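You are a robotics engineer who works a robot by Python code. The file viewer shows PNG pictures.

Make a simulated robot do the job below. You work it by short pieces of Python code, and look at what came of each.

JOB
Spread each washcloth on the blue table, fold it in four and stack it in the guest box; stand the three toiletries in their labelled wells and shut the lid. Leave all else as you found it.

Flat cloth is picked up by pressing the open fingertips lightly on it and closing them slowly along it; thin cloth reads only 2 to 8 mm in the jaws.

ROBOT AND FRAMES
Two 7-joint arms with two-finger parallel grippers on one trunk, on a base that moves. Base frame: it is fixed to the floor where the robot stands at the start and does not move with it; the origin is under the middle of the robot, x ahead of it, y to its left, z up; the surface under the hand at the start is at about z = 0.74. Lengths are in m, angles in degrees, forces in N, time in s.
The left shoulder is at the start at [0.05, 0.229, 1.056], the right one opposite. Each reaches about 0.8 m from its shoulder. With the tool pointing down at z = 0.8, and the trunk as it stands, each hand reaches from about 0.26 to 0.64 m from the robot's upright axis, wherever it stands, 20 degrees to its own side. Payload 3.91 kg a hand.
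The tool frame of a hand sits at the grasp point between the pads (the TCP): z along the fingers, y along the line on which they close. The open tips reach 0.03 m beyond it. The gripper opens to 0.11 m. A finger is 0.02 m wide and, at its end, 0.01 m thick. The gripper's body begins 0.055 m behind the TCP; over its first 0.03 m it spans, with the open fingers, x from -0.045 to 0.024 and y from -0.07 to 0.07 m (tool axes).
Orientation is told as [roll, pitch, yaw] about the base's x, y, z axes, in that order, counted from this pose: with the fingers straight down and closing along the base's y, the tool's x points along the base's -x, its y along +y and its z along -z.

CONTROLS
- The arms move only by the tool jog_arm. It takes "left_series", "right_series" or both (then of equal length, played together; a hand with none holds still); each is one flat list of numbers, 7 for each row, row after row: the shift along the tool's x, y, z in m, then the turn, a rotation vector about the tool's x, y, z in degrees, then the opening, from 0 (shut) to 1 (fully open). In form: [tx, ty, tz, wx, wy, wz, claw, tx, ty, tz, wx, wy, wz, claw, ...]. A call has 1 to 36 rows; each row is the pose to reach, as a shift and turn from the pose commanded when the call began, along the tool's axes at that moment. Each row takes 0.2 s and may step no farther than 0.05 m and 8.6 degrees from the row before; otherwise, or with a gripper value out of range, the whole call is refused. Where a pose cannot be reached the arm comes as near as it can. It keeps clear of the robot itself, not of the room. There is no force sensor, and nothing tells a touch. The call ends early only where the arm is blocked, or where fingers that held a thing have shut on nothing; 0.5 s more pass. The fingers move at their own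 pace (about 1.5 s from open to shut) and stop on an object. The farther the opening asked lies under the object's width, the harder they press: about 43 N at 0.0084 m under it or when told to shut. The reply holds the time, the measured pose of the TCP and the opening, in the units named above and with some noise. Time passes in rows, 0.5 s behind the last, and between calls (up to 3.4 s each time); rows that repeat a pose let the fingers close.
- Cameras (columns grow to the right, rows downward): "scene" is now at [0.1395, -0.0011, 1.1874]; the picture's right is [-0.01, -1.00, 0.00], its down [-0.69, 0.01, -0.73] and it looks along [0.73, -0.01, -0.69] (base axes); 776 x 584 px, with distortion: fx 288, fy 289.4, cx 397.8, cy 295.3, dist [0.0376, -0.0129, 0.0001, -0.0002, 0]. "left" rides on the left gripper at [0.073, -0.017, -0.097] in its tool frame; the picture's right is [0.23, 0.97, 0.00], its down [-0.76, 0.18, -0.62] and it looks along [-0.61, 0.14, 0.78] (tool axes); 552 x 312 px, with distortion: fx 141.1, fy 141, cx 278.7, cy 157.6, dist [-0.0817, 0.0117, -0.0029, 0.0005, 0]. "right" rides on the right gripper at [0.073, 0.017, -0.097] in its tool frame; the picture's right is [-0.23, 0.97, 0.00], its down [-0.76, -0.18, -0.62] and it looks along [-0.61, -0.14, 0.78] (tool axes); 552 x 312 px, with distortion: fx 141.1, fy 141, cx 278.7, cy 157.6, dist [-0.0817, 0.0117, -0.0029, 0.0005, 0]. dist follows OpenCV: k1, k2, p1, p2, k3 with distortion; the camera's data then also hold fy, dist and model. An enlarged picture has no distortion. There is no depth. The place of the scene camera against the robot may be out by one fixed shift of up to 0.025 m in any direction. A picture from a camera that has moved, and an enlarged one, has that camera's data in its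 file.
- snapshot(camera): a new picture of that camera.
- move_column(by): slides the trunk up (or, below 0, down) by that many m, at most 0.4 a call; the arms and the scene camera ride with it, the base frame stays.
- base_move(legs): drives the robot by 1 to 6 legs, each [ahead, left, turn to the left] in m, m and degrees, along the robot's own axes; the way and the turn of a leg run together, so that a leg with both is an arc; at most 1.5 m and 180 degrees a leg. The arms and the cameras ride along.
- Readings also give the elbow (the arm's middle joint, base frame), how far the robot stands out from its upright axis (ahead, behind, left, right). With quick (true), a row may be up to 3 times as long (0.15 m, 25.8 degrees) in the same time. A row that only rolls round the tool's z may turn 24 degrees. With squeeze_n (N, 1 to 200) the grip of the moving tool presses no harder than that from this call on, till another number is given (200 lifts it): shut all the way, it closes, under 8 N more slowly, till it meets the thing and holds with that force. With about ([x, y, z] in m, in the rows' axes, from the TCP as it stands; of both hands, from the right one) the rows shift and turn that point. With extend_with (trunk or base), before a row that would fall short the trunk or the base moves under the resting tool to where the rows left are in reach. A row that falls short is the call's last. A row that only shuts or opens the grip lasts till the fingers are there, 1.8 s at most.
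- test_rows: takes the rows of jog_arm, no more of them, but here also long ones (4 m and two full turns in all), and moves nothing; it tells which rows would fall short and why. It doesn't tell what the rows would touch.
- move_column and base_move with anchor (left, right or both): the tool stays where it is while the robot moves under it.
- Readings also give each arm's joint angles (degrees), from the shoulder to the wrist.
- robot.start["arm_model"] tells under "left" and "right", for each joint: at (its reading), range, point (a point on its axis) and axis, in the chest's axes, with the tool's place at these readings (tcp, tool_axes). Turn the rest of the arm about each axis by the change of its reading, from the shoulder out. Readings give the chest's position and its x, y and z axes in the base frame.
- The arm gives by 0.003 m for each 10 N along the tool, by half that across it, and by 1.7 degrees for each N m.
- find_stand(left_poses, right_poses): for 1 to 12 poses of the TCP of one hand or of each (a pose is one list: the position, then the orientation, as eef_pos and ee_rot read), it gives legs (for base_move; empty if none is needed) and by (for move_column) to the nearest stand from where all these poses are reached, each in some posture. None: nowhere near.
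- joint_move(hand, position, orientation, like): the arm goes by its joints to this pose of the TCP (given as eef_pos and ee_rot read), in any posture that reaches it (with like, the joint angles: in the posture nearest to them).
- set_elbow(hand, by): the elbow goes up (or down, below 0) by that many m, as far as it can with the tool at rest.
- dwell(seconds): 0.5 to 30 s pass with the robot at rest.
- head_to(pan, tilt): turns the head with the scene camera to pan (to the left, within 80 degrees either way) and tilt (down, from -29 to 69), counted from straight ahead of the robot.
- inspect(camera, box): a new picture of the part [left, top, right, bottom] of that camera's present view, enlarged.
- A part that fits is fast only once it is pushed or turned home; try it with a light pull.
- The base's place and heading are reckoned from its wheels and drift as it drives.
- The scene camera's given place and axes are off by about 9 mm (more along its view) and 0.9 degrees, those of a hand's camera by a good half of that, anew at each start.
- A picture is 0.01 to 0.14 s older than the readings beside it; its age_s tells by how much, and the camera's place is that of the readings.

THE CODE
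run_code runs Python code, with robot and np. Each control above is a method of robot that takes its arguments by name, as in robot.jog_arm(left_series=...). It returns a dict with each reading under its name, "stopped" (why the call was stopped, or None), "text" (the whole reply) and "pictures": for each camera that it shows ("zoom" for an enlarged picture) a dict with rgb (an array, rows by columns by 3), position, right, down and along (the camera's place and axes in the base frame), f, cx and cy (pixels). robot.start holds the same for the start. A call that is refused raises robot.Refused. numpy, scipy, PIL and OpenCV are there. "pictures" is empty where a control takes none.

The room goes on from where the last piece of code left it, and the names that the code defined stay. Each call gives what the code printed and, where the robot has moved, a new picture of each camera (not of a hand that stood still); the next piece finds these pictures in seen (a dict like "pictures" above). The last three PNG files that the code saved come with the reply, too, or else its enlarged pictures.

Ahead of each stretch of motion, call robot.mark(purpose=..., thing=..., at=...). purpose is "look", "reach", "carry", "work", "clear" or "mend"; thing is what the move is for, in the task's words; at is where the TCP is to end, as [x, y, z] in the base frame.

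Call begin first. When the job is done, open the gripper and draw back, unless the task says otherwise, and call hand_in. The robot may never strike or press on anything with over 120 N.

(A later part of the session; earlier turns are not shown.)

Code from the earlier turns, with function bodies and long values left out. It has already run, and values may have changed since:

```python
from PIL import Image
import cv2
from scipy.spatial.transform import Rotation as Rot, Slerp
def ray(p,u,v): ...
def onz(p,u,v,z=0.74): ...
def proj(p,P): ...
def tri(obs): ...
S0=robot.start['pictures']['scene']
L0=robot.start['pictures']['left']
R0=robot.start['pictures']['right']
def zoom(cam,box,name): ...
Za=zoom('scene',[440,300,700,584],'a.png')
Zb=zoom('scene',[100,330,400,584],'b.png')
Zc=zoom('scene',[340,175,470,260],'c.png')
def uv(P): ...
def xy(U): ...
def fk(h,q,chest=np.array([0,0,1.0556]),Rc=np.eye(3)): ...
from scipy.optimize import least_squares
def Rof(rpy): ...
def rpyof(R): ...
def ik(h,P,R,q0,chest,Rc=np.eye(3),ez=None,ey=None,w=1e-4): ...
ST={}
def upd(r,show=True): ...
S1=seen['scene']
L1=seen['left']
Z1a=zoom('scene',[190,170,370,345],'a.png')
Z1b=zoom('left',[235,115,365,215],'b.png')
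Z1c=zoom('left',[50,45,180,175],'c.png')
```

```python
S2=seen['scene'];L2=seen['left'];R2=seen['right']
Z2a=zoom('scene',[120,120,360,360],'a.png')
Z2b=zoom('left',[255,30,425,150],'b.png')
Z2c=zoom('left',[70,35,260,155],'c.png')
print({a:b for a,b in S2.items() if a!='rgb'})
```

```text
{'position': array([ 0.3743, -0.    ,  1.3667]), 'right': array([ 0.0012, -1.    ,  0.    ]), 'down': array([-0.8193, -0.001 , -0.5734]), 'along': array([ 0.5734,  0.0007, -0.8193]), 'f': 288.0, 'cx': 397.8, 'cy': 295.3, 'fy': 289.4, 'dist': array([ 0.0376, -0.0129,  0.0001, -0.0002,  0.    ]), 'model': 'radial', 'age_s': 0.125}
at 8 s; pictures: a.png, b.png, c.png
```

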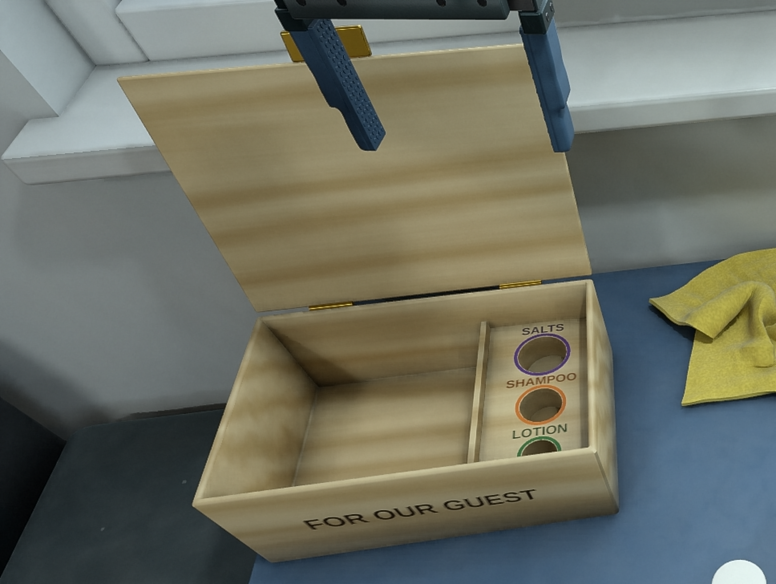

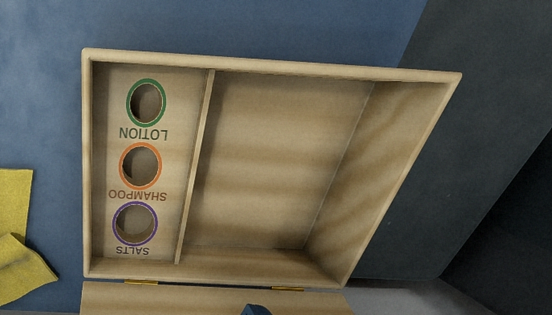

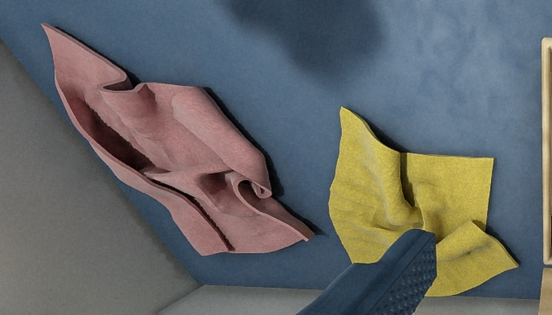

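```python
Z2d=zoom('scene',[495,300,625,398],'a.png')
Z2e=zoom('right',[85,12,235,145],'b.png')
Z2f=zoom('scene',[320,210,560,450],'c.png')
```

```text
at 8 s; pictures: a.png, b.png, c.png
```

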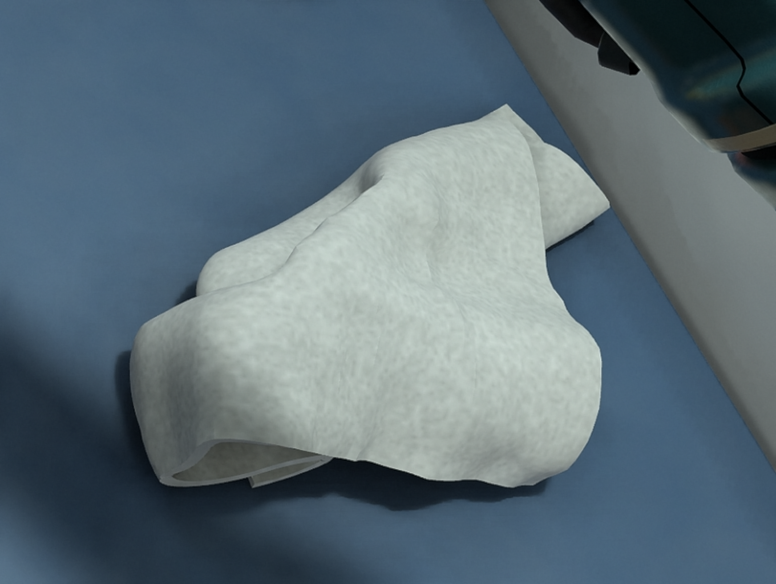

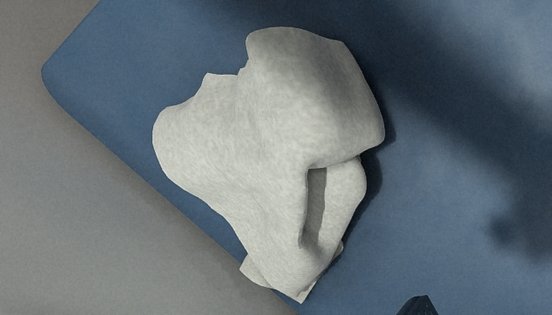

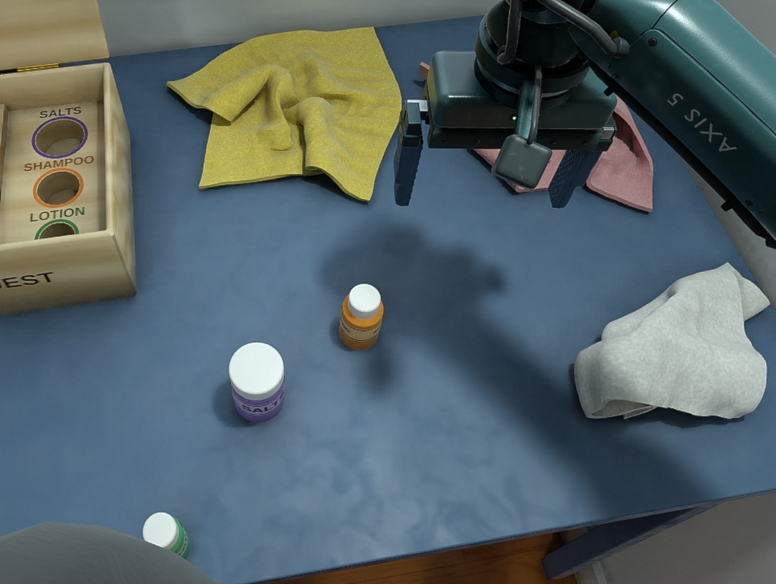

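```python
CAL={'scene':np.zeros(6),'left':np.zeros(6),'right':np.zeros(6)}
def tag(p,c): p['cam']=c; return p
for p in (S0,S1,S2,Za,Zb,Zc,Z1a,Z2a,Z2d,Z2f): tag(p,'scene')
for p in (L0,L1,L2,Z1b,Z1c,Z2b,Z2c): tag(p,'left')
for p in (R0,R2,Z2e): tag(p,'right')
def cal(p,C=None):
    C=(C or CAL)[p['cam']]
    R=np.stack([p['right'],p['down'],p['along']],1); U,_,Vt=np.linalg.svd(R);R=U@Vt
    R2_=R@Rot.from_rotvec(C[3:]).as_matrix()
    q=dict(p);q['position']=np.array(p['position'])+R@C[:3];q['right'],q['down'],q['along']=R2_.T
    return q
OBS=dict(
FRtop=[(Z1a,601,417),(Z1b,123,91),(Z2a,597,451),(Z2b,81,48),(Z2f,113,234),(S0,331,228.5)],
FLtop=[(Z1a,157,468),(Z1b,445,107),(Z2a,193,503),(Z2b,462,72),(S0,166,240)],
BRtop=[(Z1a,584,270),(Z1b,134,228),(Z2a,592,280),(Z2b,83,277)],
BLtop=[(Z2a,257,319),(Z2b,346,286),(Z1a,222,304)],
FRbot=[(Z1a,606,512),(Z1b,138,42),(Z2a,618,513),(Z2f,136,295)],
wS=[(Z1a,526,348),(Z1b,184,176),(Z2a,542,354),(Z2b,134,223),(Z2f,60,136)],
wH=[(Z1a,524,393),(Z1b,185,138),(Z2a,540.5,404),(Z2b,140,165),(Z2f,58,188)],
divB=[(Z1a,463,316),(Z1b,225,207),(Z2a,485,322),(Z2b,177,262)],
floorBL=[(Z1a,270,391),(Z2a,317,386),(Z2b,304,249)],
yNL=[(Zc,132,406),(Z1a,677,407),(Z2a,682,404),(Z2c,493,157),(Z2f,199,187),(Z1b,87,119)],
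yNR=[(Zc,527,428),(Z2c,342,106),(Z2f,369,199),(R2,321.5,133.5)],
yFL=[(Zc,62,244),(Z1a,640,309),(Z2a,650,300),(Z2c,519,266),(Z2f,167,83),(R2,405,124),(Z1b,116,203)],
shamp=[(S0,427,254.5),(L0,128,154),(Z1c,455,171),(Z2f,365,298),(R2,339,49),(S1,421.5,317)],
salts=[(S0,384.5,272.5),(L0,168,132),(Z1c,522,137),(Z2f,257,367)],
lotion=[(S0,344.5,317.5),(L0,198,50),(R0,449,79),(L1,239.5,49),(Z2f,161,529)],
wA=[(Z2d,506,104),(Z2e,302,303)],wB=[(Z2d,610,206),(Z2e,239,268),(Z1c,181,116)],
pN=[(Z2f,652,210),(Z2c,42,24),(Z1c,294,197)],
lidR=[(Z1a,548,26),(S0,314.5,88.5)],lidL=[(Z2a,118,78),(L2,410,211)],
)
def tool(h,st,v): return np.array(st[h+'_eef_pos'])+Rof(st[h+'_ee_rot'])@np.array(v)
KN=[(Z2a,372,147,tool('left',ST,[0,0.06,0.03])),(Z2a,562,148,tool('left',ST,[0,-0.06,0.03])),
(Z2f,402,203,tool('right',ST,[0,0.06,0.03])),(Z2f,559,205,tool('right',ST,[0,-0.06,0.03]))]
def BA(verbose=True):
    global CAL,PT
    names=list(OBS);X0=np.array([tri([(cal(p),u,v) for p,u,v in OBS[n]])[0] for n in names])
    def unpack(x): return {c:x[6*i:6*i+6] for i,c in enumerate(('scene','left','right'))},x[18:].reshape(-1,3)
    def f(x):
        C,X=unpack(x);r=[];cache={}
        def cp(p):
            if id(p) not in cache: cache[id(p)]=cal(p,C)
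            return cache[id(p)]
        for n,P in zip(names,X):
            for p,u,v in OBS[n]:
                d=np.linalg.norm(P-p['position']);s=np.hypot(1.0,0.0015*p['f']/d)
                r+=list((proj(cp(p),P)[0]-[u,v])/s)
        for p,u,v,P in KN:
            d=np.linalg.norm(P-p['position']);r+=list((proj(cp(p),P)[0]-[u,v])/(0.003*p['f']/d))
        r+=list(C['scene']/[.012,.012,.012,.012,.012,.012])
        for c in('left','right'): r+=list(C[c]/[.004,.004,.005,.008,.008,.008])
        return np.array(r)
    s=least_squares(f,np.r_[CAL['scene'],CAL['left'],CAL['right'],X0.ravel()],loss='soft_l1',x_scale=0.01)
    CAL,X=unpack(s.x);PT=dict(zip(names,X))
    if verbose:
        print('rms',np.sqrt(np.mean(s.fun**2)))
        for c in CAL: print(c,CAL[c][:3],np.degrees(CAL[c][3:]))
        for n in names: print(n,PT[n],uv(PT[n]),tri([(cal(p),u,v) for p,u,v in OBS[n]])[1])
        for p,u,v,P in KN: print(proj(cal(p),P)[0]-[u,v])
BA()
```

```text
rms 2.9787678093459213
scene [ 0.0183 -0.0095  0.0277] [ 0.0761 -0.8018 -0.8929]
left [ 0.0003 -0.0005  0.0071] [-0.1137 -0.1206 -0.2479]
right [-0.0035  0.001   0.0119] [-0.5592  0.069   0.3193]
FRtop [0.719  0.1329 0.851 ] [0.7308 0.0227 0.851 ] [0.0067, 0.0021, 0.0019, 0.0013, 0.0031, 0.0014]
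FLtop [0.6615 0.4469 0.8524] [0.7215 0.3417 0.8524] [0.0013, 0.0011, 0.0005, 0.0008, 0.0012]
BRtop [0.9255 0.171  0.8489] [0.9408 0.029  0.8489] [0.0004, 0.0013, 0.0019, 0.0014]
BLtop [0.8621 0.4849 0.8526] [0.9255 0.3489 0.8526] [0.0018, 0.0018, 0.0004]
FRbot [0.7187 0.1345 0.7417] [0.7308 0.0243 0.7417] [0.0007, 0.0009, 0.0008, 0.0005]
wS [0.863  0.221  0.8051] [0.8865 0.0879 0.8051] [0.0005, 0.0009, 0.0008, 0.0013, 0.0012]
wH [0.799  0.2095 0.806 ] [0.8215 0.0863 0.806 ] [0.0004, 0.0005, 0.0005, 0.0008, 0.0004]
divB [0.8962 0.2851 0.8154] [0.929  0.1462 0.8154] [0.0006, 0.0009, 0.0006, 0.0009]
floorBL [0.8612 0.4793 0.7497] [0.9238 0.3435 0.7497] [0.0011, 0.0009, 0.0015]
yNL [0.8428 0.0836 0.7521] [ 0.8457 -0.0448  0.7521] [0.002, 0.0012, 0.0004, 0.0017, 0.0007, 0.002]
yNR [ 0.8302 -0.0942  0.7525] [ 0.8064 -0.2187  0.7525] [0.0008, 0.0007, 0.0005, 0.0014]
yFL [0.9941 0.1355 0.7524] [ 1.0032 -0.0164  0.7524] [0.0043, 0.0096, 0.0172, 0.0323, 0.0175, 0.0921, 0.0175]
shamp [ 0.6832 -0.0783  0.8117] [ 0.6635 -0.1807  0.8117] [0.0002, 0.0007, 0.0005, 0.0004, 0.0008, 0.0007]
salts [0.6193 0.0113 0.8092] [ 0.6139 -0.0825  0.8092] [0.0017, 0.0018, 0.0012, 0.0013]
lotion [0.4961 0.0746 0.8144] [ 0.5017 -0.0013  0.8144] [0.001, 0.0006, 0.0014, 0.0013, 0.0022]
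wA [ 0.7616 -0.4396  0.7527] [ 0.6864 -0.5498  0.7527] [0.0001, 0.0001]
wB [ 0.7124 -0.4577  0.7613] [ 0.635  -0.5602  0.7613] [0.0004, 0.0001, 0.0005]
pN [ 0.8239 -0.3848  0.7509] [ 0.7562 -0.505   0.7509] [0.0008, 0.0014, 0.0012]
lidR [0.9718 0.1794 1.0597] [0.9877 0.0304 1.0597] [0.0005, 0.0005]
lidL [0.9199 0.495  1.0564] [0.9842 0.3502 1.0564] [0.0001, 0.0001]
[8.1557 2.9472]
[4.81   3.8978]
[-1.1844 -8.633 ]
[-6.0318 -7.0945]
at 8 s; pictures: none, as the robot has not moved
```

```python
OBS['yFL']=[o for o in OBS['yFL'] if o[0] is not R2]; OBS['yNL'].append((R2,405,124))
OBS['FRtop'][0]=(Z1a,590,417)
CAL['shift']=np.zeros(3)
def cal(p,C=None):
    CC=(C or CAL);C=CC[p['cam']]
    R=np.stack([p['right'],p['down'],p['along']],1); U,_,Vt=np.linalg.svd(R);R=U@Vt
    R2_=R@Rot.from_rotvec(C[3:]).as_matrix()
    q=dict(p);q['position']=np.array(p['position'])+R@C[:3]+(CC['shift'] if p['cam']=='scene' else 0);q['right'],q['down'],q['along']=R2_.T
    return q
def BA(verbose=True):
    global CAL,PT
    names=list(OBS);X0=np.array([tri([(cal(p),u,v) for p,u,v in OBS[n]])[0] for n in names])
    def unpack(x): return {**{c:x[6*i:6*i+6] for i,c in enumerate(('scene','left','right'))},'shift':x[18:21]},x[21:].reshape(-1,3)
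    def f(x):
        C,X=unpack(x);r=[];cache={}
        def cp(p):
            if id(p) not in cache: cache[id(p)]=cal(p,C)
            return cache[id(p)]
        for n,P in zip(names,X):
            for p,u,v in OBS[n]:
                d=np.linalg.norm(P-p['position']);s=np.hypot(1.0,0.0015*p['f']/d)
                r+=list((proj(cp(p),P)[0]-[u,v])/s)
        for p,u,v,P in KN:
            d=np.linalg.norm(P-p['position']);r+=list((proj(cp(p),P)[0]-[u,v])/(0.003*p['f']/d))
        r+=list(C['scene']/[.004,.004,.008,.01,.01,.01])+list(C['shift']/0.014)
        for c in('left','right'): r+=list(C[c]/[.003,.003,.004,.006,.006,.006])
        return np.array(r)
    s=least_squares(f,np.r_[CAL['scene'],CAL['left'],CAL['right'],CAL['shift'],X0.ravel()],loss='soft_l1',x_scale=0.01)
    CAL,X=unpack(s.x);PT=dict(zip(names,X))
    if verbose:
        print('rms',np.sqrt(np.mean(s.fun**2)))
        for c in CAL: print(c,CAL[c][:3],np.degrees(CAL[c][3:]))
        for n in names: print(n,PT[n],uv(PT[n]),max(tri([(cal(p),u,v) for p,u,v in OBS[n]])[1]))
        for p,u,v,P in KN: print(proj(cal(p),P)[0]-[u,v])
BA()
from PIL import ImageDraw
def draw_fingers(p,im,h,st,sc=1,col=(255,0,0)):
    g=st[h+'_finger_gap']/2;d=ImageDraw.Draw(im)
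    for s in(1,-1):
        pts=[tool(h,st,[a,s*(g+b),0.03]) for a,b in((-.01,0),(.01,0),(.01,.01),(-.01,.01),(-.01,0))]
        d.line([tuple(x) for x in proj(cal(p),pts)*sc],fill=col)
ST2=dict(ST)
Zt1=tag(zoom('scene',[195,100,335,200],'a.png'),'scene');im=Image.fromarray(Zt1['rgb']);draw_fingers(Zt1,im,'left',ST);im.save('a.png')
Zt2=tag(zoom('scene',[430,230,540,310],'b.png'),'scene');im=Image.fromarray(Zt2['rgb']);draw_fingers(Zt2,im,'right',ST);im.save('b.png')
Zt3=tag(zoom('left',[190,100,370,190],'c.png'),'left');im=Image.fromarray(Zt3['rgb']);draw_fingers(Zt3,im,'left',ST);im.save('c.png')
```

```text
rms 0.6838968165455659
scene [ 0.0009 -0.      0.0188] [ 0.467  -0.8637 -0.7993]
left [-0.0001  0.0002  0.0122] [-0.2669 -0.142  -0.1817]
right [-0.0009  0.0019  0.0196] [-0.133  -0.1646 -0.0493]
shift [ 0.0131 -0.0181 -0.007 ] []
FRtop [0.7235 0.134  0.847 ] [0.7354 0.023  0.847 ] 0.0029
FLtop [0.6663 0.4482 0.8485] [0.7264 0.3423 0.8485] 0.0014
BRtop [0.9302 0.1714 0.8463] [0.9454 0.0287 0.8463] 0.0016
BLtop [0.867  0.4857 0.8501] [0.9305 0.349  0.8501] 0.0014
FRbot [0.7242 0.1352 0.7371] [0.7363 0.0241 0.7371] 0.001
wS [0.8678 0.2214 0.8025] [0.8913 0.0876 0.8025] 0.0014
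wH [0.8038 0.2101 0.8027] [0.8264 0.0861 0.8027] 0.0006
divB [0.9007 0.2855 0.8132] [0.9336 0.146  0.8132] 0.001
floorBL [0.8663 0.48   0.7475] [0.9289 0.3435 0.7475] 0.0013
yNL [0.8493 0.084  0.7471] [ 0.8522 -0.0454  0.7471] 0.0022
yNR [ 0.8349 -0.0942  0.7479] [ 0.8111 -0.2194  0.7479] 0.0011
yFL [0.9967 0.1356 0.7531] [ 1.0057 -0.0168  0.7531] 0.0021
shamp [ 0.6875 -0.0783  0.8073] [ 0.6678 -0.1814  0.8073] 0.0012
salts [0.6239 0.0114 0.8045] [ 0.6184 -0.0831  0.8045] 0.0012
lotion [0.5002 0.0745 0.808 ] [ 0.5058 -0.002   0.808 ] 0.002
wA [ 0.7666 -0.4408  0.7471] [ 0.6911 -0.5517  0.7471] 0.0002
wB [ 0.717  -0.4584  0.7565] [ 0.6394 -0.5615  0.7565] 0.0006
pN [ 0.8286 -0.3854  0.7463] [ 0.7608 -0.5063  0.7463] 0.001
lidR [0.975  0.1794 1.0575] [0.9909 0.0298 1.0575] 0.0006
lidL [0.9266 0.4987 1.0532] [0.9914 0.3528 1.0532] 0.0008
[4.8555 2.2858]
[2.6126 2.8389]
[-0.516  -7.6245]
[-4.1095 -6.3203]
at 8 s; pictures: a.png, b.png, c.png
```

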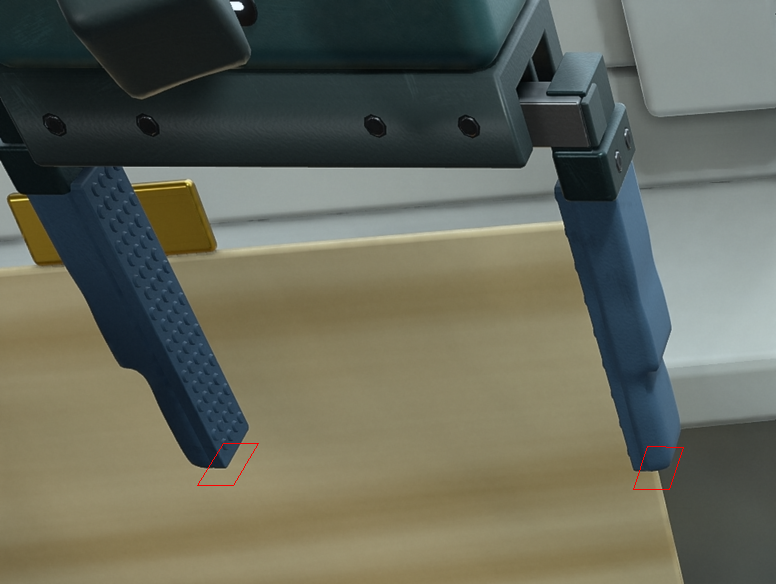

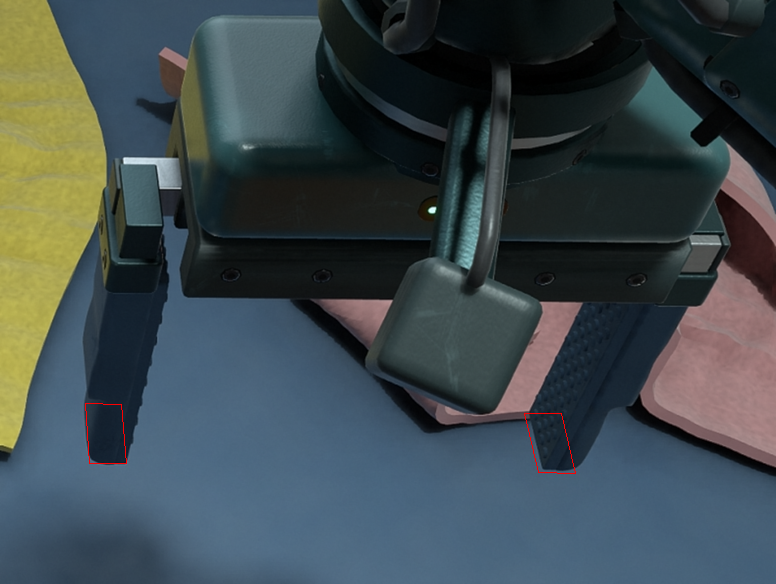

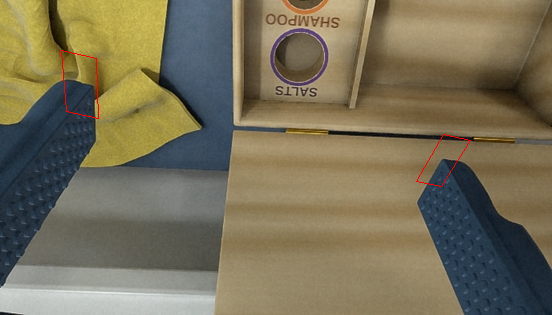

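```python
def big(p,name,sc=2):
    im=Image.fromarray(p['rgb']);im=im.resize((im.width*sc,im.height*sc),Image.LANCZOS);im.save(name);return im
C0={k:np.zeros_like(v) for k,v in CAL.items()}
Zt4=tag(zoom('right',[190,90,370,180],'c.png'),'right')
for p,h,n in((Zt3,'left','a.png'),(Zt4,'right','b.png')):
    im=big(p,n);sv=CAL;CAL=C0;draw_fingers(p,im,h,ST,2);CAL=sv;im.save(n)
import os;os.remove('c.png')
```

```text
at 8 s; pictures: a.png, b.png
```

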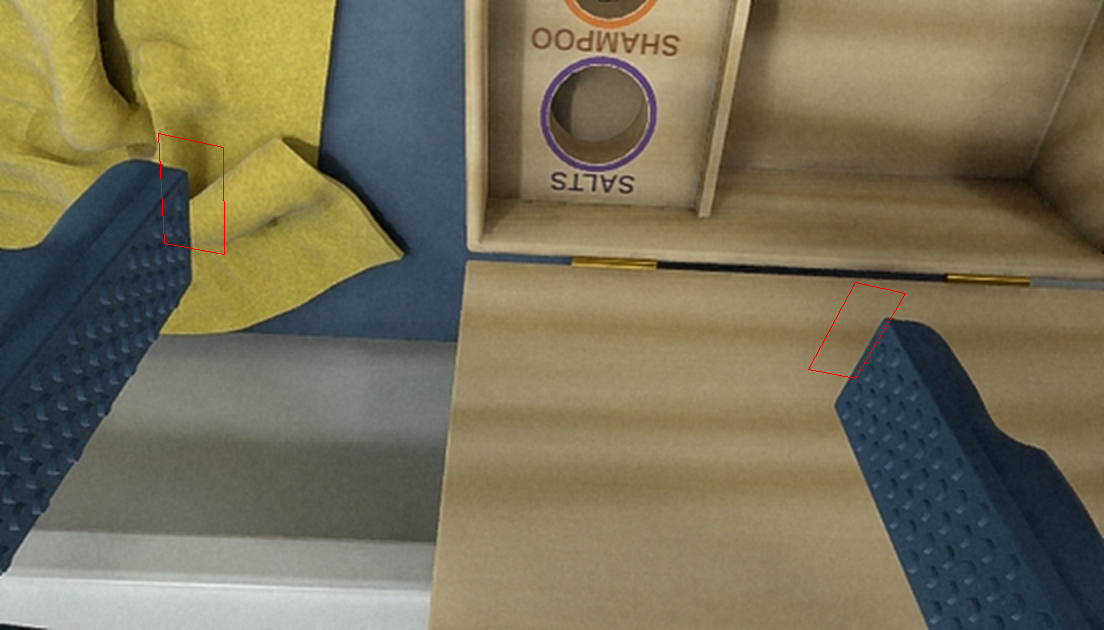

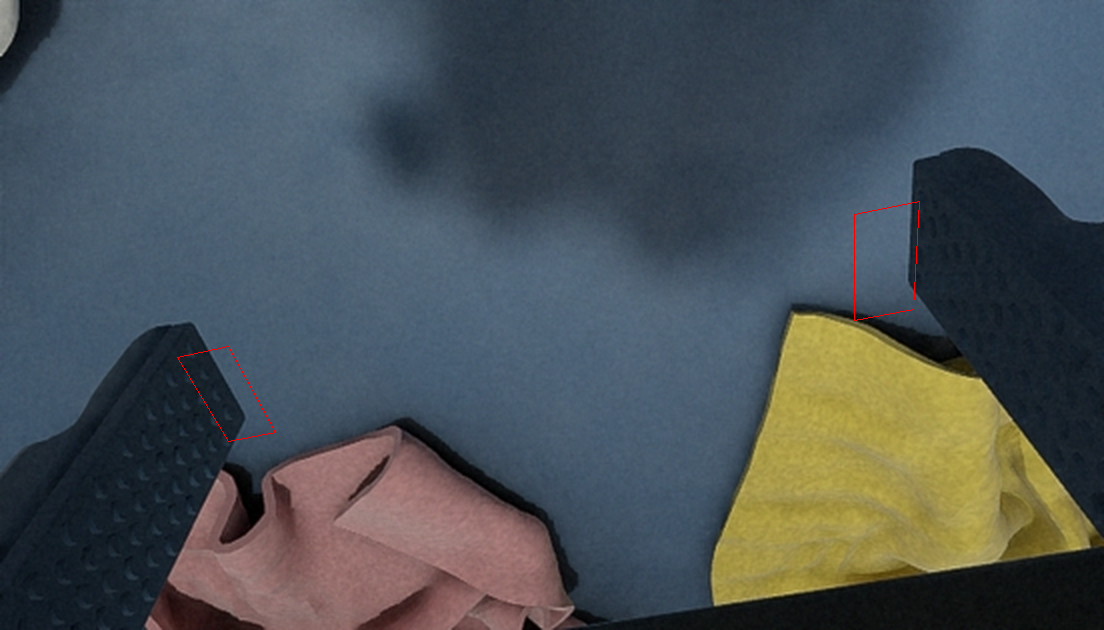

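```python
KF=[]  # picture,u,v,hand,state,side,xsign,sigma
for p,h,L in((Zt3,'left',[(186,170,-1,1),(191,282,-1,-1),(886,319,1,1),(836,405,1,-1)]),(Zt4,'right',[(191,322,-1,1),(245,418,-1,-1),(914,161,1,1),(909,281,1,-1)])):
    for u,v,s,xs in L: KF.append((p,u/2-.25,v/2-.25,h,ST2,s,xs,0.0006))
KF+=[(Zt1,226,467,'left',ST2,1,1,.003),(Zt1,249,429,'left',ST2,1,-1,.003),(Zt1,634,470,'left',ST2,-1,1,.003),(Zt2,127,461,'right',ST2,1,1,.003),(Zt2,542,468,'right',ST2,-1,1,.003)]
FP=np.array([0.03,0.01,0.0])
def BA(verbose=True):
    global CAL,PT,FP
    names=list(OBS);X0=np.array([tri([(cal(p),u,v) for p,u,v in OBS[n]])[0] for n in names])
    def unpack(x): return {**{c:x[6*i:6*i+6] for i,c in enumerate(('scene','left','right'))},'shift':x[18:21]},x[21:24],x[24:].reshape(-1,3)
    def kp(k,F):
        p,u,v,h,st,s,xs,sg=k;return tool(h,st,[xs*F[1],s*(st[h+'_finger_gap']/2+F[2]),F[0]])
    def f(x):
        C,F,X=unpack(x);r=[];cache={}
        def cp(p):
            if id(p) not in cache: cache[id(p)]=cal(p,C)
            return cache[id(p)]
        for n,P in zip(names,X):
            for p,u,v in OBS[n]:
                d=np.linalg.norm(P-p['position']);s=np.hypot(1.0,0.0015*p['f']/d)
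                r+=list((proj(cp(p),P)[0]-[u,v])/s)
        for k in KF:
            p,u,v=k[:3];P=kp(k,F)
            d=np.linalg.norm(P-p['position']);r+=list((proj(cp(p),P)[0]-[u,v])/(k[7]*p['f']/d))
        r+=list(C['scene']/[.005,.005,.012,.012,.012,.012])+list(C['shift']/0.014)+list((F-[.03,.01,0])/[.002,.001,.001])
        for c in('left','right'): r+=list(C[c]/[.004,.004,.008,.008,.008,.008])
        return np.array(r)
    s=least_squares(f,np.r_[CAL['scene'],CAL['left'],CAL['right'],CAL['shift'],FP,X0.ravel()],loss='soft_l1',x_scale=0.01)
    CAL,FP,X=unpack(s.x);PT=dict(zip(names,X))
    if verbose:
        print('rms',np.sqrt(np.mean(s.fun**2)),FP)
        for c in CAL: print(c,CAL[c][:3],np.degrees(CAL[c][3:]))
        for n in names: print(n,PT[n],uv(PT[n]),max(tri([(cal(p),u,v) for p,u,v in OBS[n]])[1]))
        print([tuple((proj(cal(k[0]),kp(k,FP))[0]-k[1:3]).round(1).tolist()) for k in KF])
BA()
```

```text
rms 0.6087334696523458 [0.0286 0.0096 0.0003]
scene [0.0014 0.0001 0.0214] [ 0.4805 -0.7126 -0.9627]
left [ 0.0008 -0.0074  0.0117] [-0.6834 -0.2825 -0.407 ]
right [-0.0005  0.004   0.0177] [ 0.4369 -0.2268 -0.0498]
shift [ 0.0094 -0.0164 -0.0067] []
FRtop [0.7201 0.1329 0.8461] [0.7319 0.0225 0.8461] 0.0025
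FLtop [0.6628 0.4461 0.846 ] [0.7226 0.3407 0.846 ] 0.0022
BRtop [0.9253 0.1701 0.8463] [0.9404 0.0282 0.8463] 0.0016
BLtop [0.8619 0.4824 0.8491] [0.9249 0.3465 0.8491] 0.0011
FRbot [0.7208 0.1338 0.7369] [0.7327 0.0232 0.7369] 0.0009
wS [0.8635 0.2199 0.802 ] [0.8869 0.0868 0.802 ] 0.0014
wH [0.7999 0.2086 0.8021] [0.8223 0.0852 0.8021] 0.0009
divB [0.8961 0.2836 0.8127] [0.9287 0.1448 0.8127] 0.0006
floorBL [0.8623 0.4773 0.7461] [0.9245 0.3413 0.7461] 0.001
yNL [0.8454 0.0831 0.7476] [ 0.8482 -0.0457  0.7476] 0.0037
yNR [ 0.8322 -0.0944  0.7476] [ 0.8084 -0.2192  0.7476] 0.0012
yFL [0.9931 0.1345 0.7525] [ 1.002  -0.0172  0.7525] 0.0016
shamp [ 0.6846 -0.0785  0.8068] [ 0.6649 -0.1811  0.8068] 0.0026
salts [0.6206 0.0107 0.8031] [ 0.6151 -0.0833  0.8031] 0.0029
lotion [0.497  0.0744 0.8091] [ 0.5025 -0.0016  0.8091] 0.003
wA [ 0.7645 -0.4411  0.7476] [ 0.689  -0.5517  0.7476] 0.0
wB [ 0.7149 -0.4587  0.757 ] [ 0.6373 -0.5615  0.757 ] 0.0005
pN [ 0.827  -0.3866  0.7451] [ 0.759  -0.5072  0.7451] 0.001
lidR [0.9728 0.1795 1.0554] [0.9888 0.0303 1.0554] 0.0002
lidL [0.9201 0.4954 1.0515] [0.9844 0.3505 1.0515] 0.0013
[(0.5, -0.6), (0.2, -1.4), (0.2, -0.4), (-0.9, 0.0), (-0.3, -0.4), (-0.3, -0.5), (0.7, 0.9), (0.6, 2.1), (5.3, -1.1), (5.9, -3.1), (0.9, 0.9), (-1.3, -11.0), (-2.4, -7.9)]
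at 8 s; pictures: none, as the robot has not moved
```

```python
from scipy.interpolate import PchipInterpolator, CubicHermiteSpline
CMD={}
def sync(h,g=None):
    CMD[h]=dict(p=np.array(ST[h+'_eef_pos'],float),R=Rof(ST[h+'_ee_rot']),g=(CMD[h]['g'] if h in CMD else 0.11) if g is None else g)
sync('left');sync('right')
def W(p=None,rpy=None,g=None,R=None):
    return dict(p=None if p is None else np.array(p,float),R=R if R is not None else (None if rpy is None else Rof(rpy)),g=g)
def plan(left=None,right=None,step=0.04,minrows=None):
    hs={h:w for h,w in(('left',left),('right',right)) if w}
    n=max(len(w) for w in hs.values());K={}
    for h,ws in hs.items():
        cur=dict(CMD[h]);k=[dict(cur)]
        for w in list(ws)+[None]*(n-len(ws)):
            if w:
                for a in('p','R','g'):
                    if w[a] is not None: cur[a]=w[a]
            k.append(dict(cur))
        K[h]=k
    steps=np.broadcast_to(step,(n,));rows=[]
    for i in range(n):
        m=1 if minrows is None else np.broadcast_to(minrows,(n,))[i]
        for k in K.values():
            m=max(m,np.linalg.norm(k[i+1]['p']-k[i]['p'])/steps[i],np.degrees(Rot.from_matrix(k[i]['R'].T@k[i+1]['R']).magnitude())/6.5)
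        rows.append(int(np.ceil(m-1e-6)))
    rows=np.array(rows)
    for it in range(60):
        T=np.r_[0,np.cumsum(rows)];t=np.arange(0,T[-1]+1);out={};bad=set()
        for h,k in K.items():
            Y=np.array([[*a['p'],*Rot.from_matrix(k[0]['R'].T@a['R']).as_rotvec()] for a in k])
            D=PchipInterpolator(T,Y).derivative()(T);D[0]=0.5*(Y[1]-Y[0])/rows[0];D[-1]=0.4*(Y[-1]-Y[-2])/rows[-1]
            y=CubicHermiteSpline(T,Y,D)(t)
            G=[]
            for tt in t:
                i=min(max(np.searchsorted(T,tt)-1,0),n-1);a,b=k[i]['g'],k[i+1]['g']
                G.append(a if tt==0 else b)
            Rs=[k[0]['R']@Rot.from_rotvec(v).as_matrix() for v in y[:,3:]]
            for j in range(1,len(t)):
                if np.linalg.norm(y[j,:3]-y[j-1,:3])>0.049 or np.degrees(Rot.from_matrix(Rs[j-1].T@Rs[j]).magnitude())>8.4: bad.add(np.searchsorted(T,j)-1)
            out[h]=[dict(p=y[j,:3],R=Rs[j],g=G[j]) for j in range(1,len(t))]
        if not bad: return out
        for i in bad: rows[i]+=1
def series(h,poses):
    c=CMD[h];s=[]
    for a in poses: s+=[*(c['R'].T@(a['p']-c['p'])),*np.degrees(Rot.from_matrix(c['R'].T@a['R']).as_rotvec()),float(np.clip(a['g']/0.11,0,1))]
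    return [float(x) for x in s]
def test(pl):
    n=len(next(iter(pl.values())));idx=list(range(n)) if n<=36 else list(np.linspace(0,n-1,36).astype(int))
    r=robot.test_rows(**{h+'_series':series(h,[ps[i] for i in idx]) for h,ps in pl.items()});print(n,'rows:',r['text'])
def run(pl,show=True,**kw):
    n=len(next(iter(pl.values())))
    for a in range(0,n,36):
        r=robot.jog_arm(**{h+'_series':series(h,ps[a:a+36]) for h,ps in pl.items()},**kw)
        for h,ps in pl.items(): CMD[h]=dict(ps[a:a+36][-1])
        upd(r,show and a+36>=n)
        if r['stopped']:
            print('STOPPED',r['text'])
            for h in pl: sync(h)
            raise RuntimeError('stopped')
    for h in pl:
        e=np.array(ST[h+'_eef_pos'])-CMD[h]['p']
        if show or np.linalg.norm(e)>0.004: print('  err',h,(e*1000).round(1),'mm',np.degrees(Rot.from_matrix(Rof(ST[h+'_ee_rot'])@CMD[h]['R'].T).as_rotvec()).round(1))
    return r
def go(left=None,right=None,step=0.04,minrows=None,show=True,**kw): return run(plan(left,right,step,minrows),show,**kw)
def predict(pl,every=3):
    ch=np.array(ST['chest position']);Rc=np.array(ST['chest axes']).T
    for h,ps in pl.items():
        q=np.array(ST[h+'_joint angles'],float)
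        for i,a in enumerate(ps):
            q,e,el=ik(h,a['p'],a['R'],q,ch,Rc,w=2e-3)
            if i%every==every-1 or i==len(ps)-1: print(h,i,a['p'].round(3),q.round(0),'e%.3f'%e,el.round(3),'v%.3f'%uv(el)[1])
def Z(cam,box,name=None,sc=1):
    r=robot.inspect(camera=cam,box=[int(b) for b in box]);p=tag(r['pictures']['zoom'],cam)
    if name: big(p,name,sc)
    return p
def snap(cam): return tag(robot.snapshot(camera=cam)['pictures'][cam],cam)
def Zat(cam,P,half,name=None,sc=None):
    p=snap(cam);c=proj(cal(p),P)[0];H,Wd=p['rgb'].shape[:2];hh=half*H/Wd
    x0=np.clip(c[0]-half,0,Wd-2*half);y0=np.clip(c[1]-hh,0,H-2*hh)
    return Z(cam,[x0,y0,x0+2*half,y0+2*hh],name,sc or (1 if cam=='scene' else 2))
def P3(p,u,v,z=0.745): return onz(cal(p),u,v,z)
for n,a,b,z in(('salts cap',(229,367),(285,367),.803),('shamp cap',(349,298),(381,298),.807),('shamp body',(342,308),(384,308),.79),('lot cap',(143,529),(179,529),.809)):
    print(n,np.linalg.norm(P3(Z2f,*a,z)-P3(Z2f,*b,z)))
sal=PT['salts'][:2];sha=PT['shamp'][:2]
pl=plan(left=[W([0.66,0.05,0.93],[0,0,0],0.075),W([*sal,0.86])],right=[W([0.70,-0.24,0.93],[0,0,0]),W([0.70,-0.25,0.93])])
test(pl);predict(pl)
```

```text
salts cap 0.04510005113272673
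shamp cap 0.027202437604046312
shamp body 0.03650073629455975
lot cap 0.02514453063138906
10 rows: every row is in reach
left 2 [0.745 0.131 1.044] [ 85.  32. -87.  91.  86. -90.  59.] e0.000 [0.573 0.377 1.234] v0.286
left 5 [0.678 0.067 0.956] [ 76.  26. -93. 100.  76. -83.  74.] e0.000 [0.579 0.348 1.187] v0.257
left 8 [0.63  0.02  0.877] [ 68.  18. -99.  97.  66. -78.  83.] e0.000 [0.578 0.307 1.139] v0.216
left 9 [0.621 0.011 0.86 ] [  66.   16. -100.   96.   64.  -76.   85.] e0.000 [0.576 0.298 1.129] v0.207
right 2 [ 0.717 -0.194  0.927] [  39.   30.  -42.   96. -132.  105. -139.] e0.000 [ 0.485 -0.374  1.051] v-0.443
right 5 [ 0.701 -0.233  0.93 ] [  36.   37.  -39.  100. -130.  105. -141.] e0.000 [ 0.463 -0.405  1.057] v-0.470
right 8 [ 0.7   -0.248  0.93 ] [  35.   39.  -38.  100. -129.  104. -143.] e0.000 [ 0.457 -0.414  1.06 ] v-0.478
right 9 [ 0.7  -0.25  0.93] [  35.   39.  -38.  100. -129.  104. -143.] e0.000 [ 0.456 -0.415  1.06 ] v-0.479
at 8 s; pictures: scene
```

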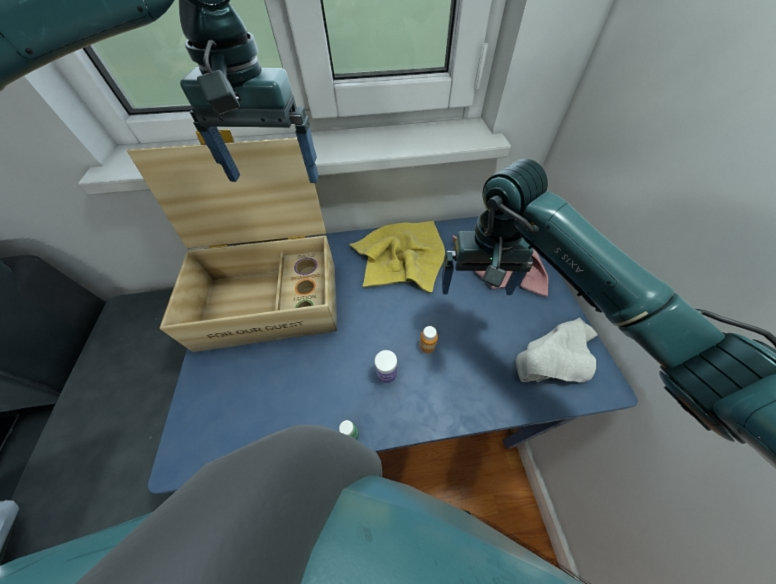

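```python
robot.mark(purpose='reach',thing='salts (clear the place for spreading)',at=[*sal,0.808])
go(left=[W([0.66,0.05,0.93],[0,0,0],0.075),W([*sal,0.86])],right=[W([0.735,-0.235,0.925],[0,0,0]),W([0.735,-0.245,0.925])])
Zl=Zat('left',PT['salts'],90,'a.png')
im=Image.open('a.png');d=ImageDraw.Draw(im)
a=np.linspace(0,2*np.pi,40);d.line([tuple(x) for x in 2*proj(cal(Zl),PT['salts']+0.0225*np.c_[np.cos(a),np.sin(a),0*a])],fill=(255,0,0));draw_fingers(Zl,im,'left',ST,2);im.save('a.png')
```

```text
t 10.7 stopped None base [0.2525, -0.0027, 0.2] chest [0.2513, -0.0004, 1.2557]
  left [0.6208, 0.011, 0.8594] [0.1, 0.2, 0.0] gap 0.075 q [65.6, 16.3, -100.0, 95.7, 64.6, -76.7, 84.4] elb [0.5749, 0.2971, 1.128] v 0.207
  right [0.7351, -0.2443, 0.9254] [-0.1, 0.2, 0.1] gap 0.1101 q [44.1, 38.4, -48.1, 90.9, -124.4, 98.3, -143.2] elb [0.4872, -0.41, 1.0838] v -0.479
  err left [ 0.2  0.3 -0.6] mm [ 0.1  0.2 -0. ]
  err right [0.1 0.7 0.4] mm [-0.1  0.2  0.1]
at 11 s; pictures: scene, right, left, a.png
```

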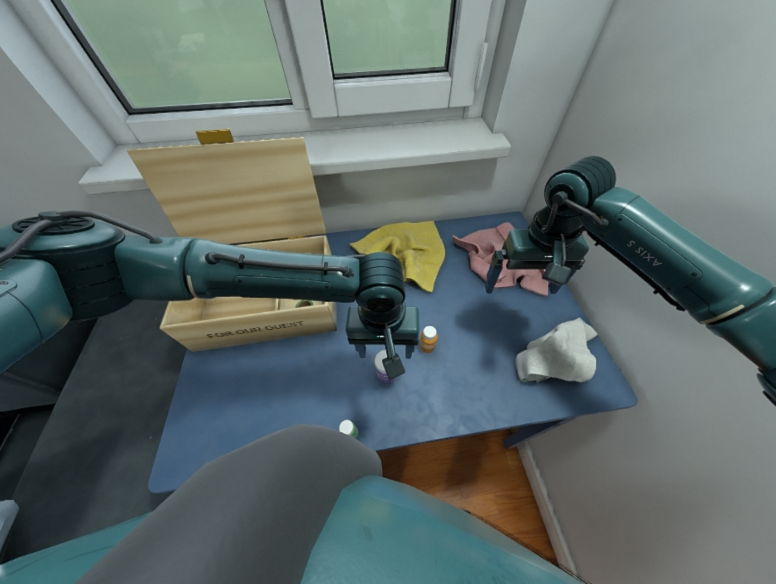

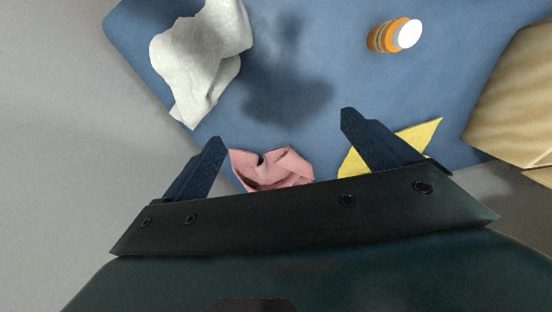

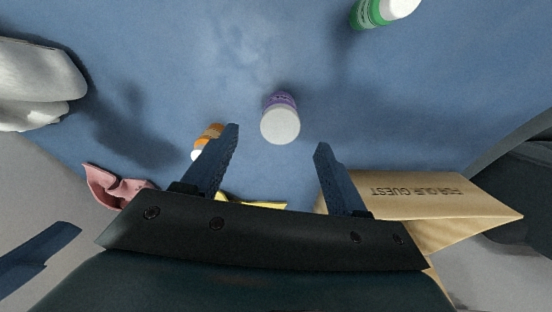

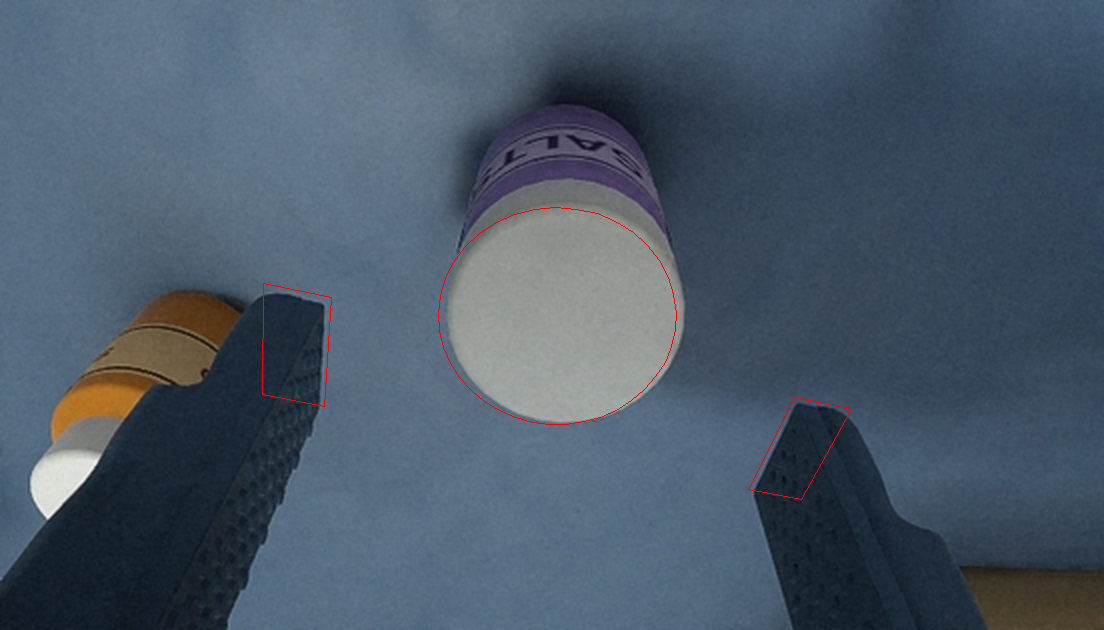

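```python
s=[0.6205,0.0122]
go(left=[W([*s,0.808])],step=0.025,show=False)
go(left=[W(g=0)],squeeze_n=15)
assert ST['left_finger_gap']>0.035
parkS=[0.585,0.30]
robot.mark(purpose='carry',thing='salts (aside, to make room)',at=[*parkS,0.8085])
go(left=[W([0.618,0.03,0.838]),W([0.588,0.28,0.838]),W([*parkS,0.8085])],step=[0.02,0.042,0.014])
```

```text
t 14.3 stopped None base [0.2525, -0.0027, 0.2] chest [0.2514, -0.0003, 1.2548]
  left [0.6209, 0.0123, 0.8081] [0.0, 0.1, -0.1] gap 0.0429 q [61.6, 14.4, -103.3, 88.6, 61.5, -70.8, 82.3] elb [0.567, 0.287, 1.106] v 0.198
  right [0.7351, -0.2448, 0.9252] [-0.1, 0.2, 0.1] gap 0.1101 q [44.2, 38.5, -48.1, 91.0, -124.4, 98.4, -143.2] elb [0.4871, -0.41, 1.0829] v -0.479
  err left [0.4 0.1 0.1] mm [ 0.   0.1 -0.1]
t 17.3 stopped None base [0.2525, -0.0027, 0.2] chest [0.2513, -0.0001, 1.2556]
  left [0.5855, 0.3003, 0.8081] [0.0, 0.2, -0.1] gap 0.0429 q [62.5, 62.3, -108.2, 108.0, 60.4, -55.6, 57.1] elb [0.4411, 0.4951, 1.176] v 0.423
  right [0.7352, -0.2448, 0.9252] [-0.1, 0.2, 0.1] gap 0.1101 q [44.1, 38.5, -48.1, 90.9, -124.4, 98.3, -143.3] elb [0.487, -0.4099, 1.084] v -0.479
  err left [ 0.5  0.3 -0.4] mm [ 0.   0.2 -0.1]
at 17 s; pictures: scene, left
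```

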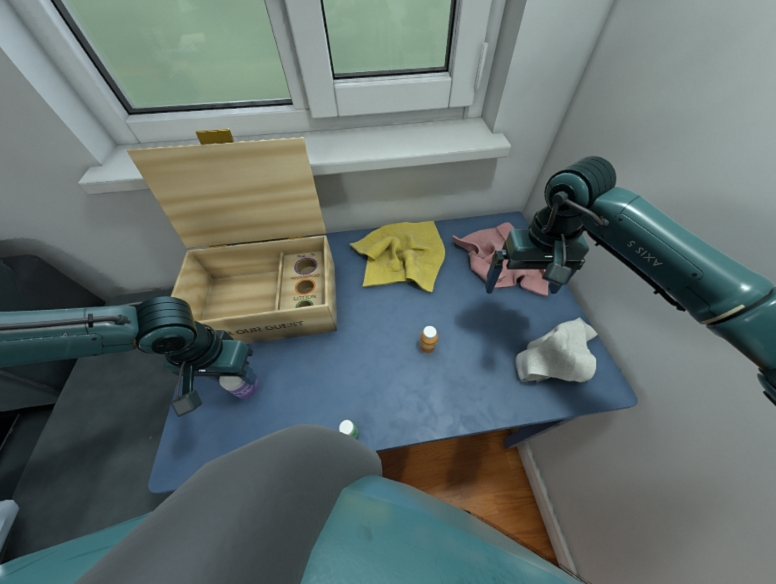

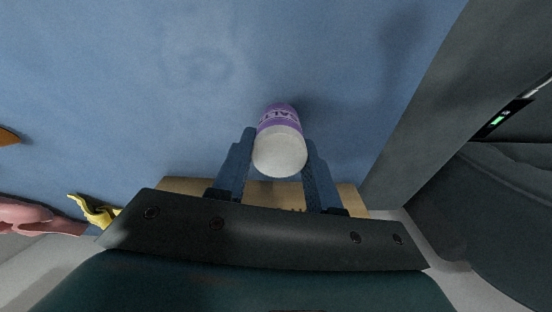

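```python
robot.mark(purpose='clear',thing='salts',at=[*parkS,0.86])
go(left=[W(g=0.066)],show=False)
s=[0.6846,-0.0772]
robot.mark(purpose='reach',thing='shampoo (clear the place for spreading)',at=[*s,0.802])
go(left=[W([0.586,0.297,0.85]),W([0.61,0.20,0.868]),W([0.682,-0.068,0.855]),W([*s,0.802])],step=[0.02,0.04,0.042,0.018])
go(left=[W(g=0)],squeeze_n=15)
assert ST['left_finger_gap']>0.028
parkH=[0.60,0.205]
robot.mark(purpose='carry',thing='shampoo (aside, to make room)',at=[*parkH,0.8025])
go(left=[W([0.68,-0.062,0.832]),W([0.605,0.188,0.832]),W([*parkH,0.8025])],step=[0.02,0.042,0.014])
```

```text
t 21.9 stopped None base [0.2525, -0.0027, 0.2] chest [0.2513, -0.0003, 1.2549]
  left [0.6851, -0.0775, 0.8011] [0.0, 0.2, -0.2] gap 0.0659 q [61.0, -6.5, -100.0, 55.8, 68.7, -69.5, 68.4] elb [0.567, 0.175, 1.1041] v 0.087
  right [0.7352, -0.2448, 0.9253] [-0.1, 0.2, 0.1] gap 0.1101 q [44.2, 38.5, -48.1, 91.0, -124.4, 98.4, -143.2] elb [0.487, -0.4099, 1.084] v -0.479
  err left [ 0.5 -0.3 -0.9] mm [ 0.   0.2 -0.2]
t 24.6 stopped None base [0.2525, -0.0027, 0.2] chest [0.2512, -0.0003, 1.2549]
  left [0.6846, -0.0768, 0.8013] [0.0, 0.1, -0.1] gap 0.0342 q [61.0, -6.3, -100.0, 56.0, 68.6, -69.5, 68.6] elb [0.5668, 0.1759, 1.1039] v 0.088
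  right [0.7351, -0.2448, 0.9252] [-0.1, 0.2, 0.1] gap 0.1101 q [44.2, 38.5, -48.1, 91.0, -124.4, 98.4, -143.2] elb [0.487, -0.4099, 1.084] v -0.479
  err left [ 0.   0.4 -0.7] mm [ 0.   0.1 -0.1]
t 27.7 stopped None base [0.2525, -0.0027, 0.2] chest [0.2514, -0.0002, 1.256]
  left [0.6008, 0.2049, 0.8023] [0.0, 0.1, -0.1] gap 0.0342 q [63.1, 46.7, -108.5, 105.7, 58.4, -60.8, 70.4] elb [0.5, 0.442, 1.1481] v 0.361
  right [0.7352, -0.2448, 0.9252] [-0.1, 0.2, 0.1] gap 0.1101 q [44.1, 38.5, -48.1, 90.9, -124.4, 98.3, -143.3] elb [0.487, -0.4099, 1.084] v -0.479
  err left [ 0.8 -0.1 -0.2] mm [ 0.   0.1 -0.1]
at 28 s; pictures: scene, left
```

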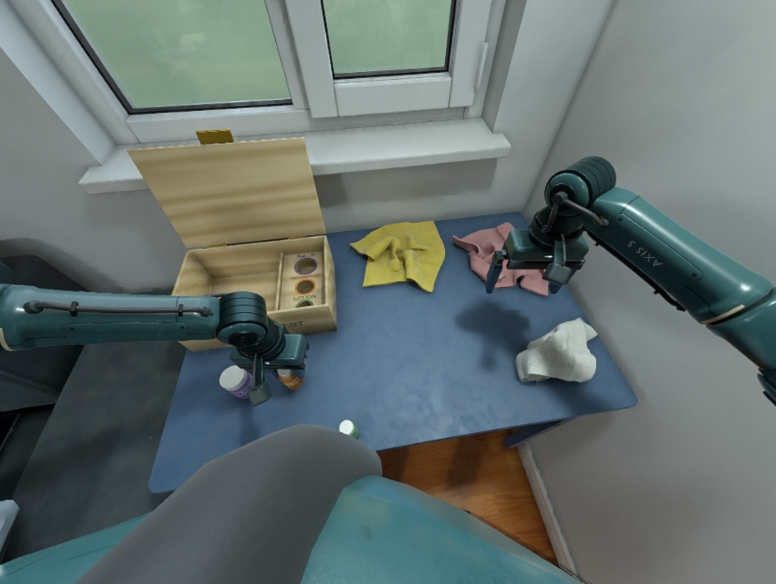

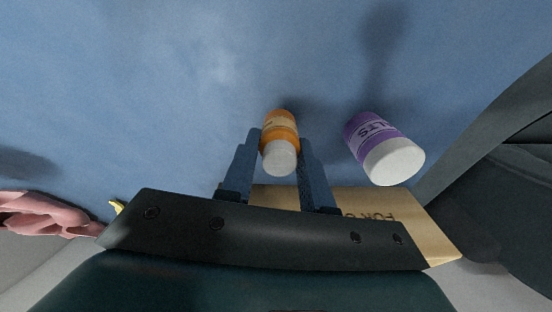

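```python
def ortho(p,x0,x1,y0,y1,z=0.745,name=None,res=0.0005,grid=0.05,marks=()):
    xs=np.arange(x1,x0,-res);ys=np.arange(y1,y0,-res);Y,X=np.meshgrid(ys,xs)
    m=proj(cal(p),np.c_[X.ravel(),Y.ravel(),np.full(X.size,z)]).astype(np.float32)
    a=cv2.remap(np.ascontiguousarray(p['rgb']),m[:,0].reshape(X.shape),m[:,1].reshape(X.shape),cv2.INTER_CUBIC)
    if name:
        im=Image.fromarray(a).convert('RGBA');ov=Image.new('RGBA',im.size);d=ImageDraw.Draw(ov)
        for x in np.arange(np.ceil(x0/grid)*grid,x1,grid): r=(x1-x)/res;d.line([(0,r),(im.width,r)],fill=(255,255,255,70));d.text((2,r-11),'%.2f'%x,fill=(255,255,0,255))
        for y in np.arange(np.ceil(y0/grid)*grid,y1,grid): c=(y1-y)/res;d.line([(c,0),(c,im.height)],fill=(255,255,255,70));d.text((c+2,2),'%.2f'%y,fill=(255,255,0,255))
        for M in marks: c=(y1-M[1])/res;r=(x1-M[0])/res;d.ellipse([c-3,r-3,c+3,r+3],fill=(255,0,0,255))
        Image.alpha_composite(im,ov).convert('RGB').save(name)
    return a
def top(x0,x1,y0,y1,name='a.png',z=0.745,res=None,marks=(),cam='scene'):
    p=snap(cam);c=proj(cal(p),[[x,y,z] for x in(x0,x1) for y in(y0,y1)]);H,Wd=p['rgb'].shape[:2]
    a=np.clip(c.min(0),0,[Wd,H]);b=np.clip(c.max(0),0,[Wd,H]);q=Z(cam,[*a,*b])
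    ortho(q,x0,x1,y0,y1,z,name,res or max(x1-x0,y1-y0)/900,marks=marks);return q
Ty=top(0.78,1.15,-0.19,0.19)
Zy=Zat('scene',[0.95,0,0.75],62,'b.png')
```

```text
at 28 s; pictures: a.png, b.png
```

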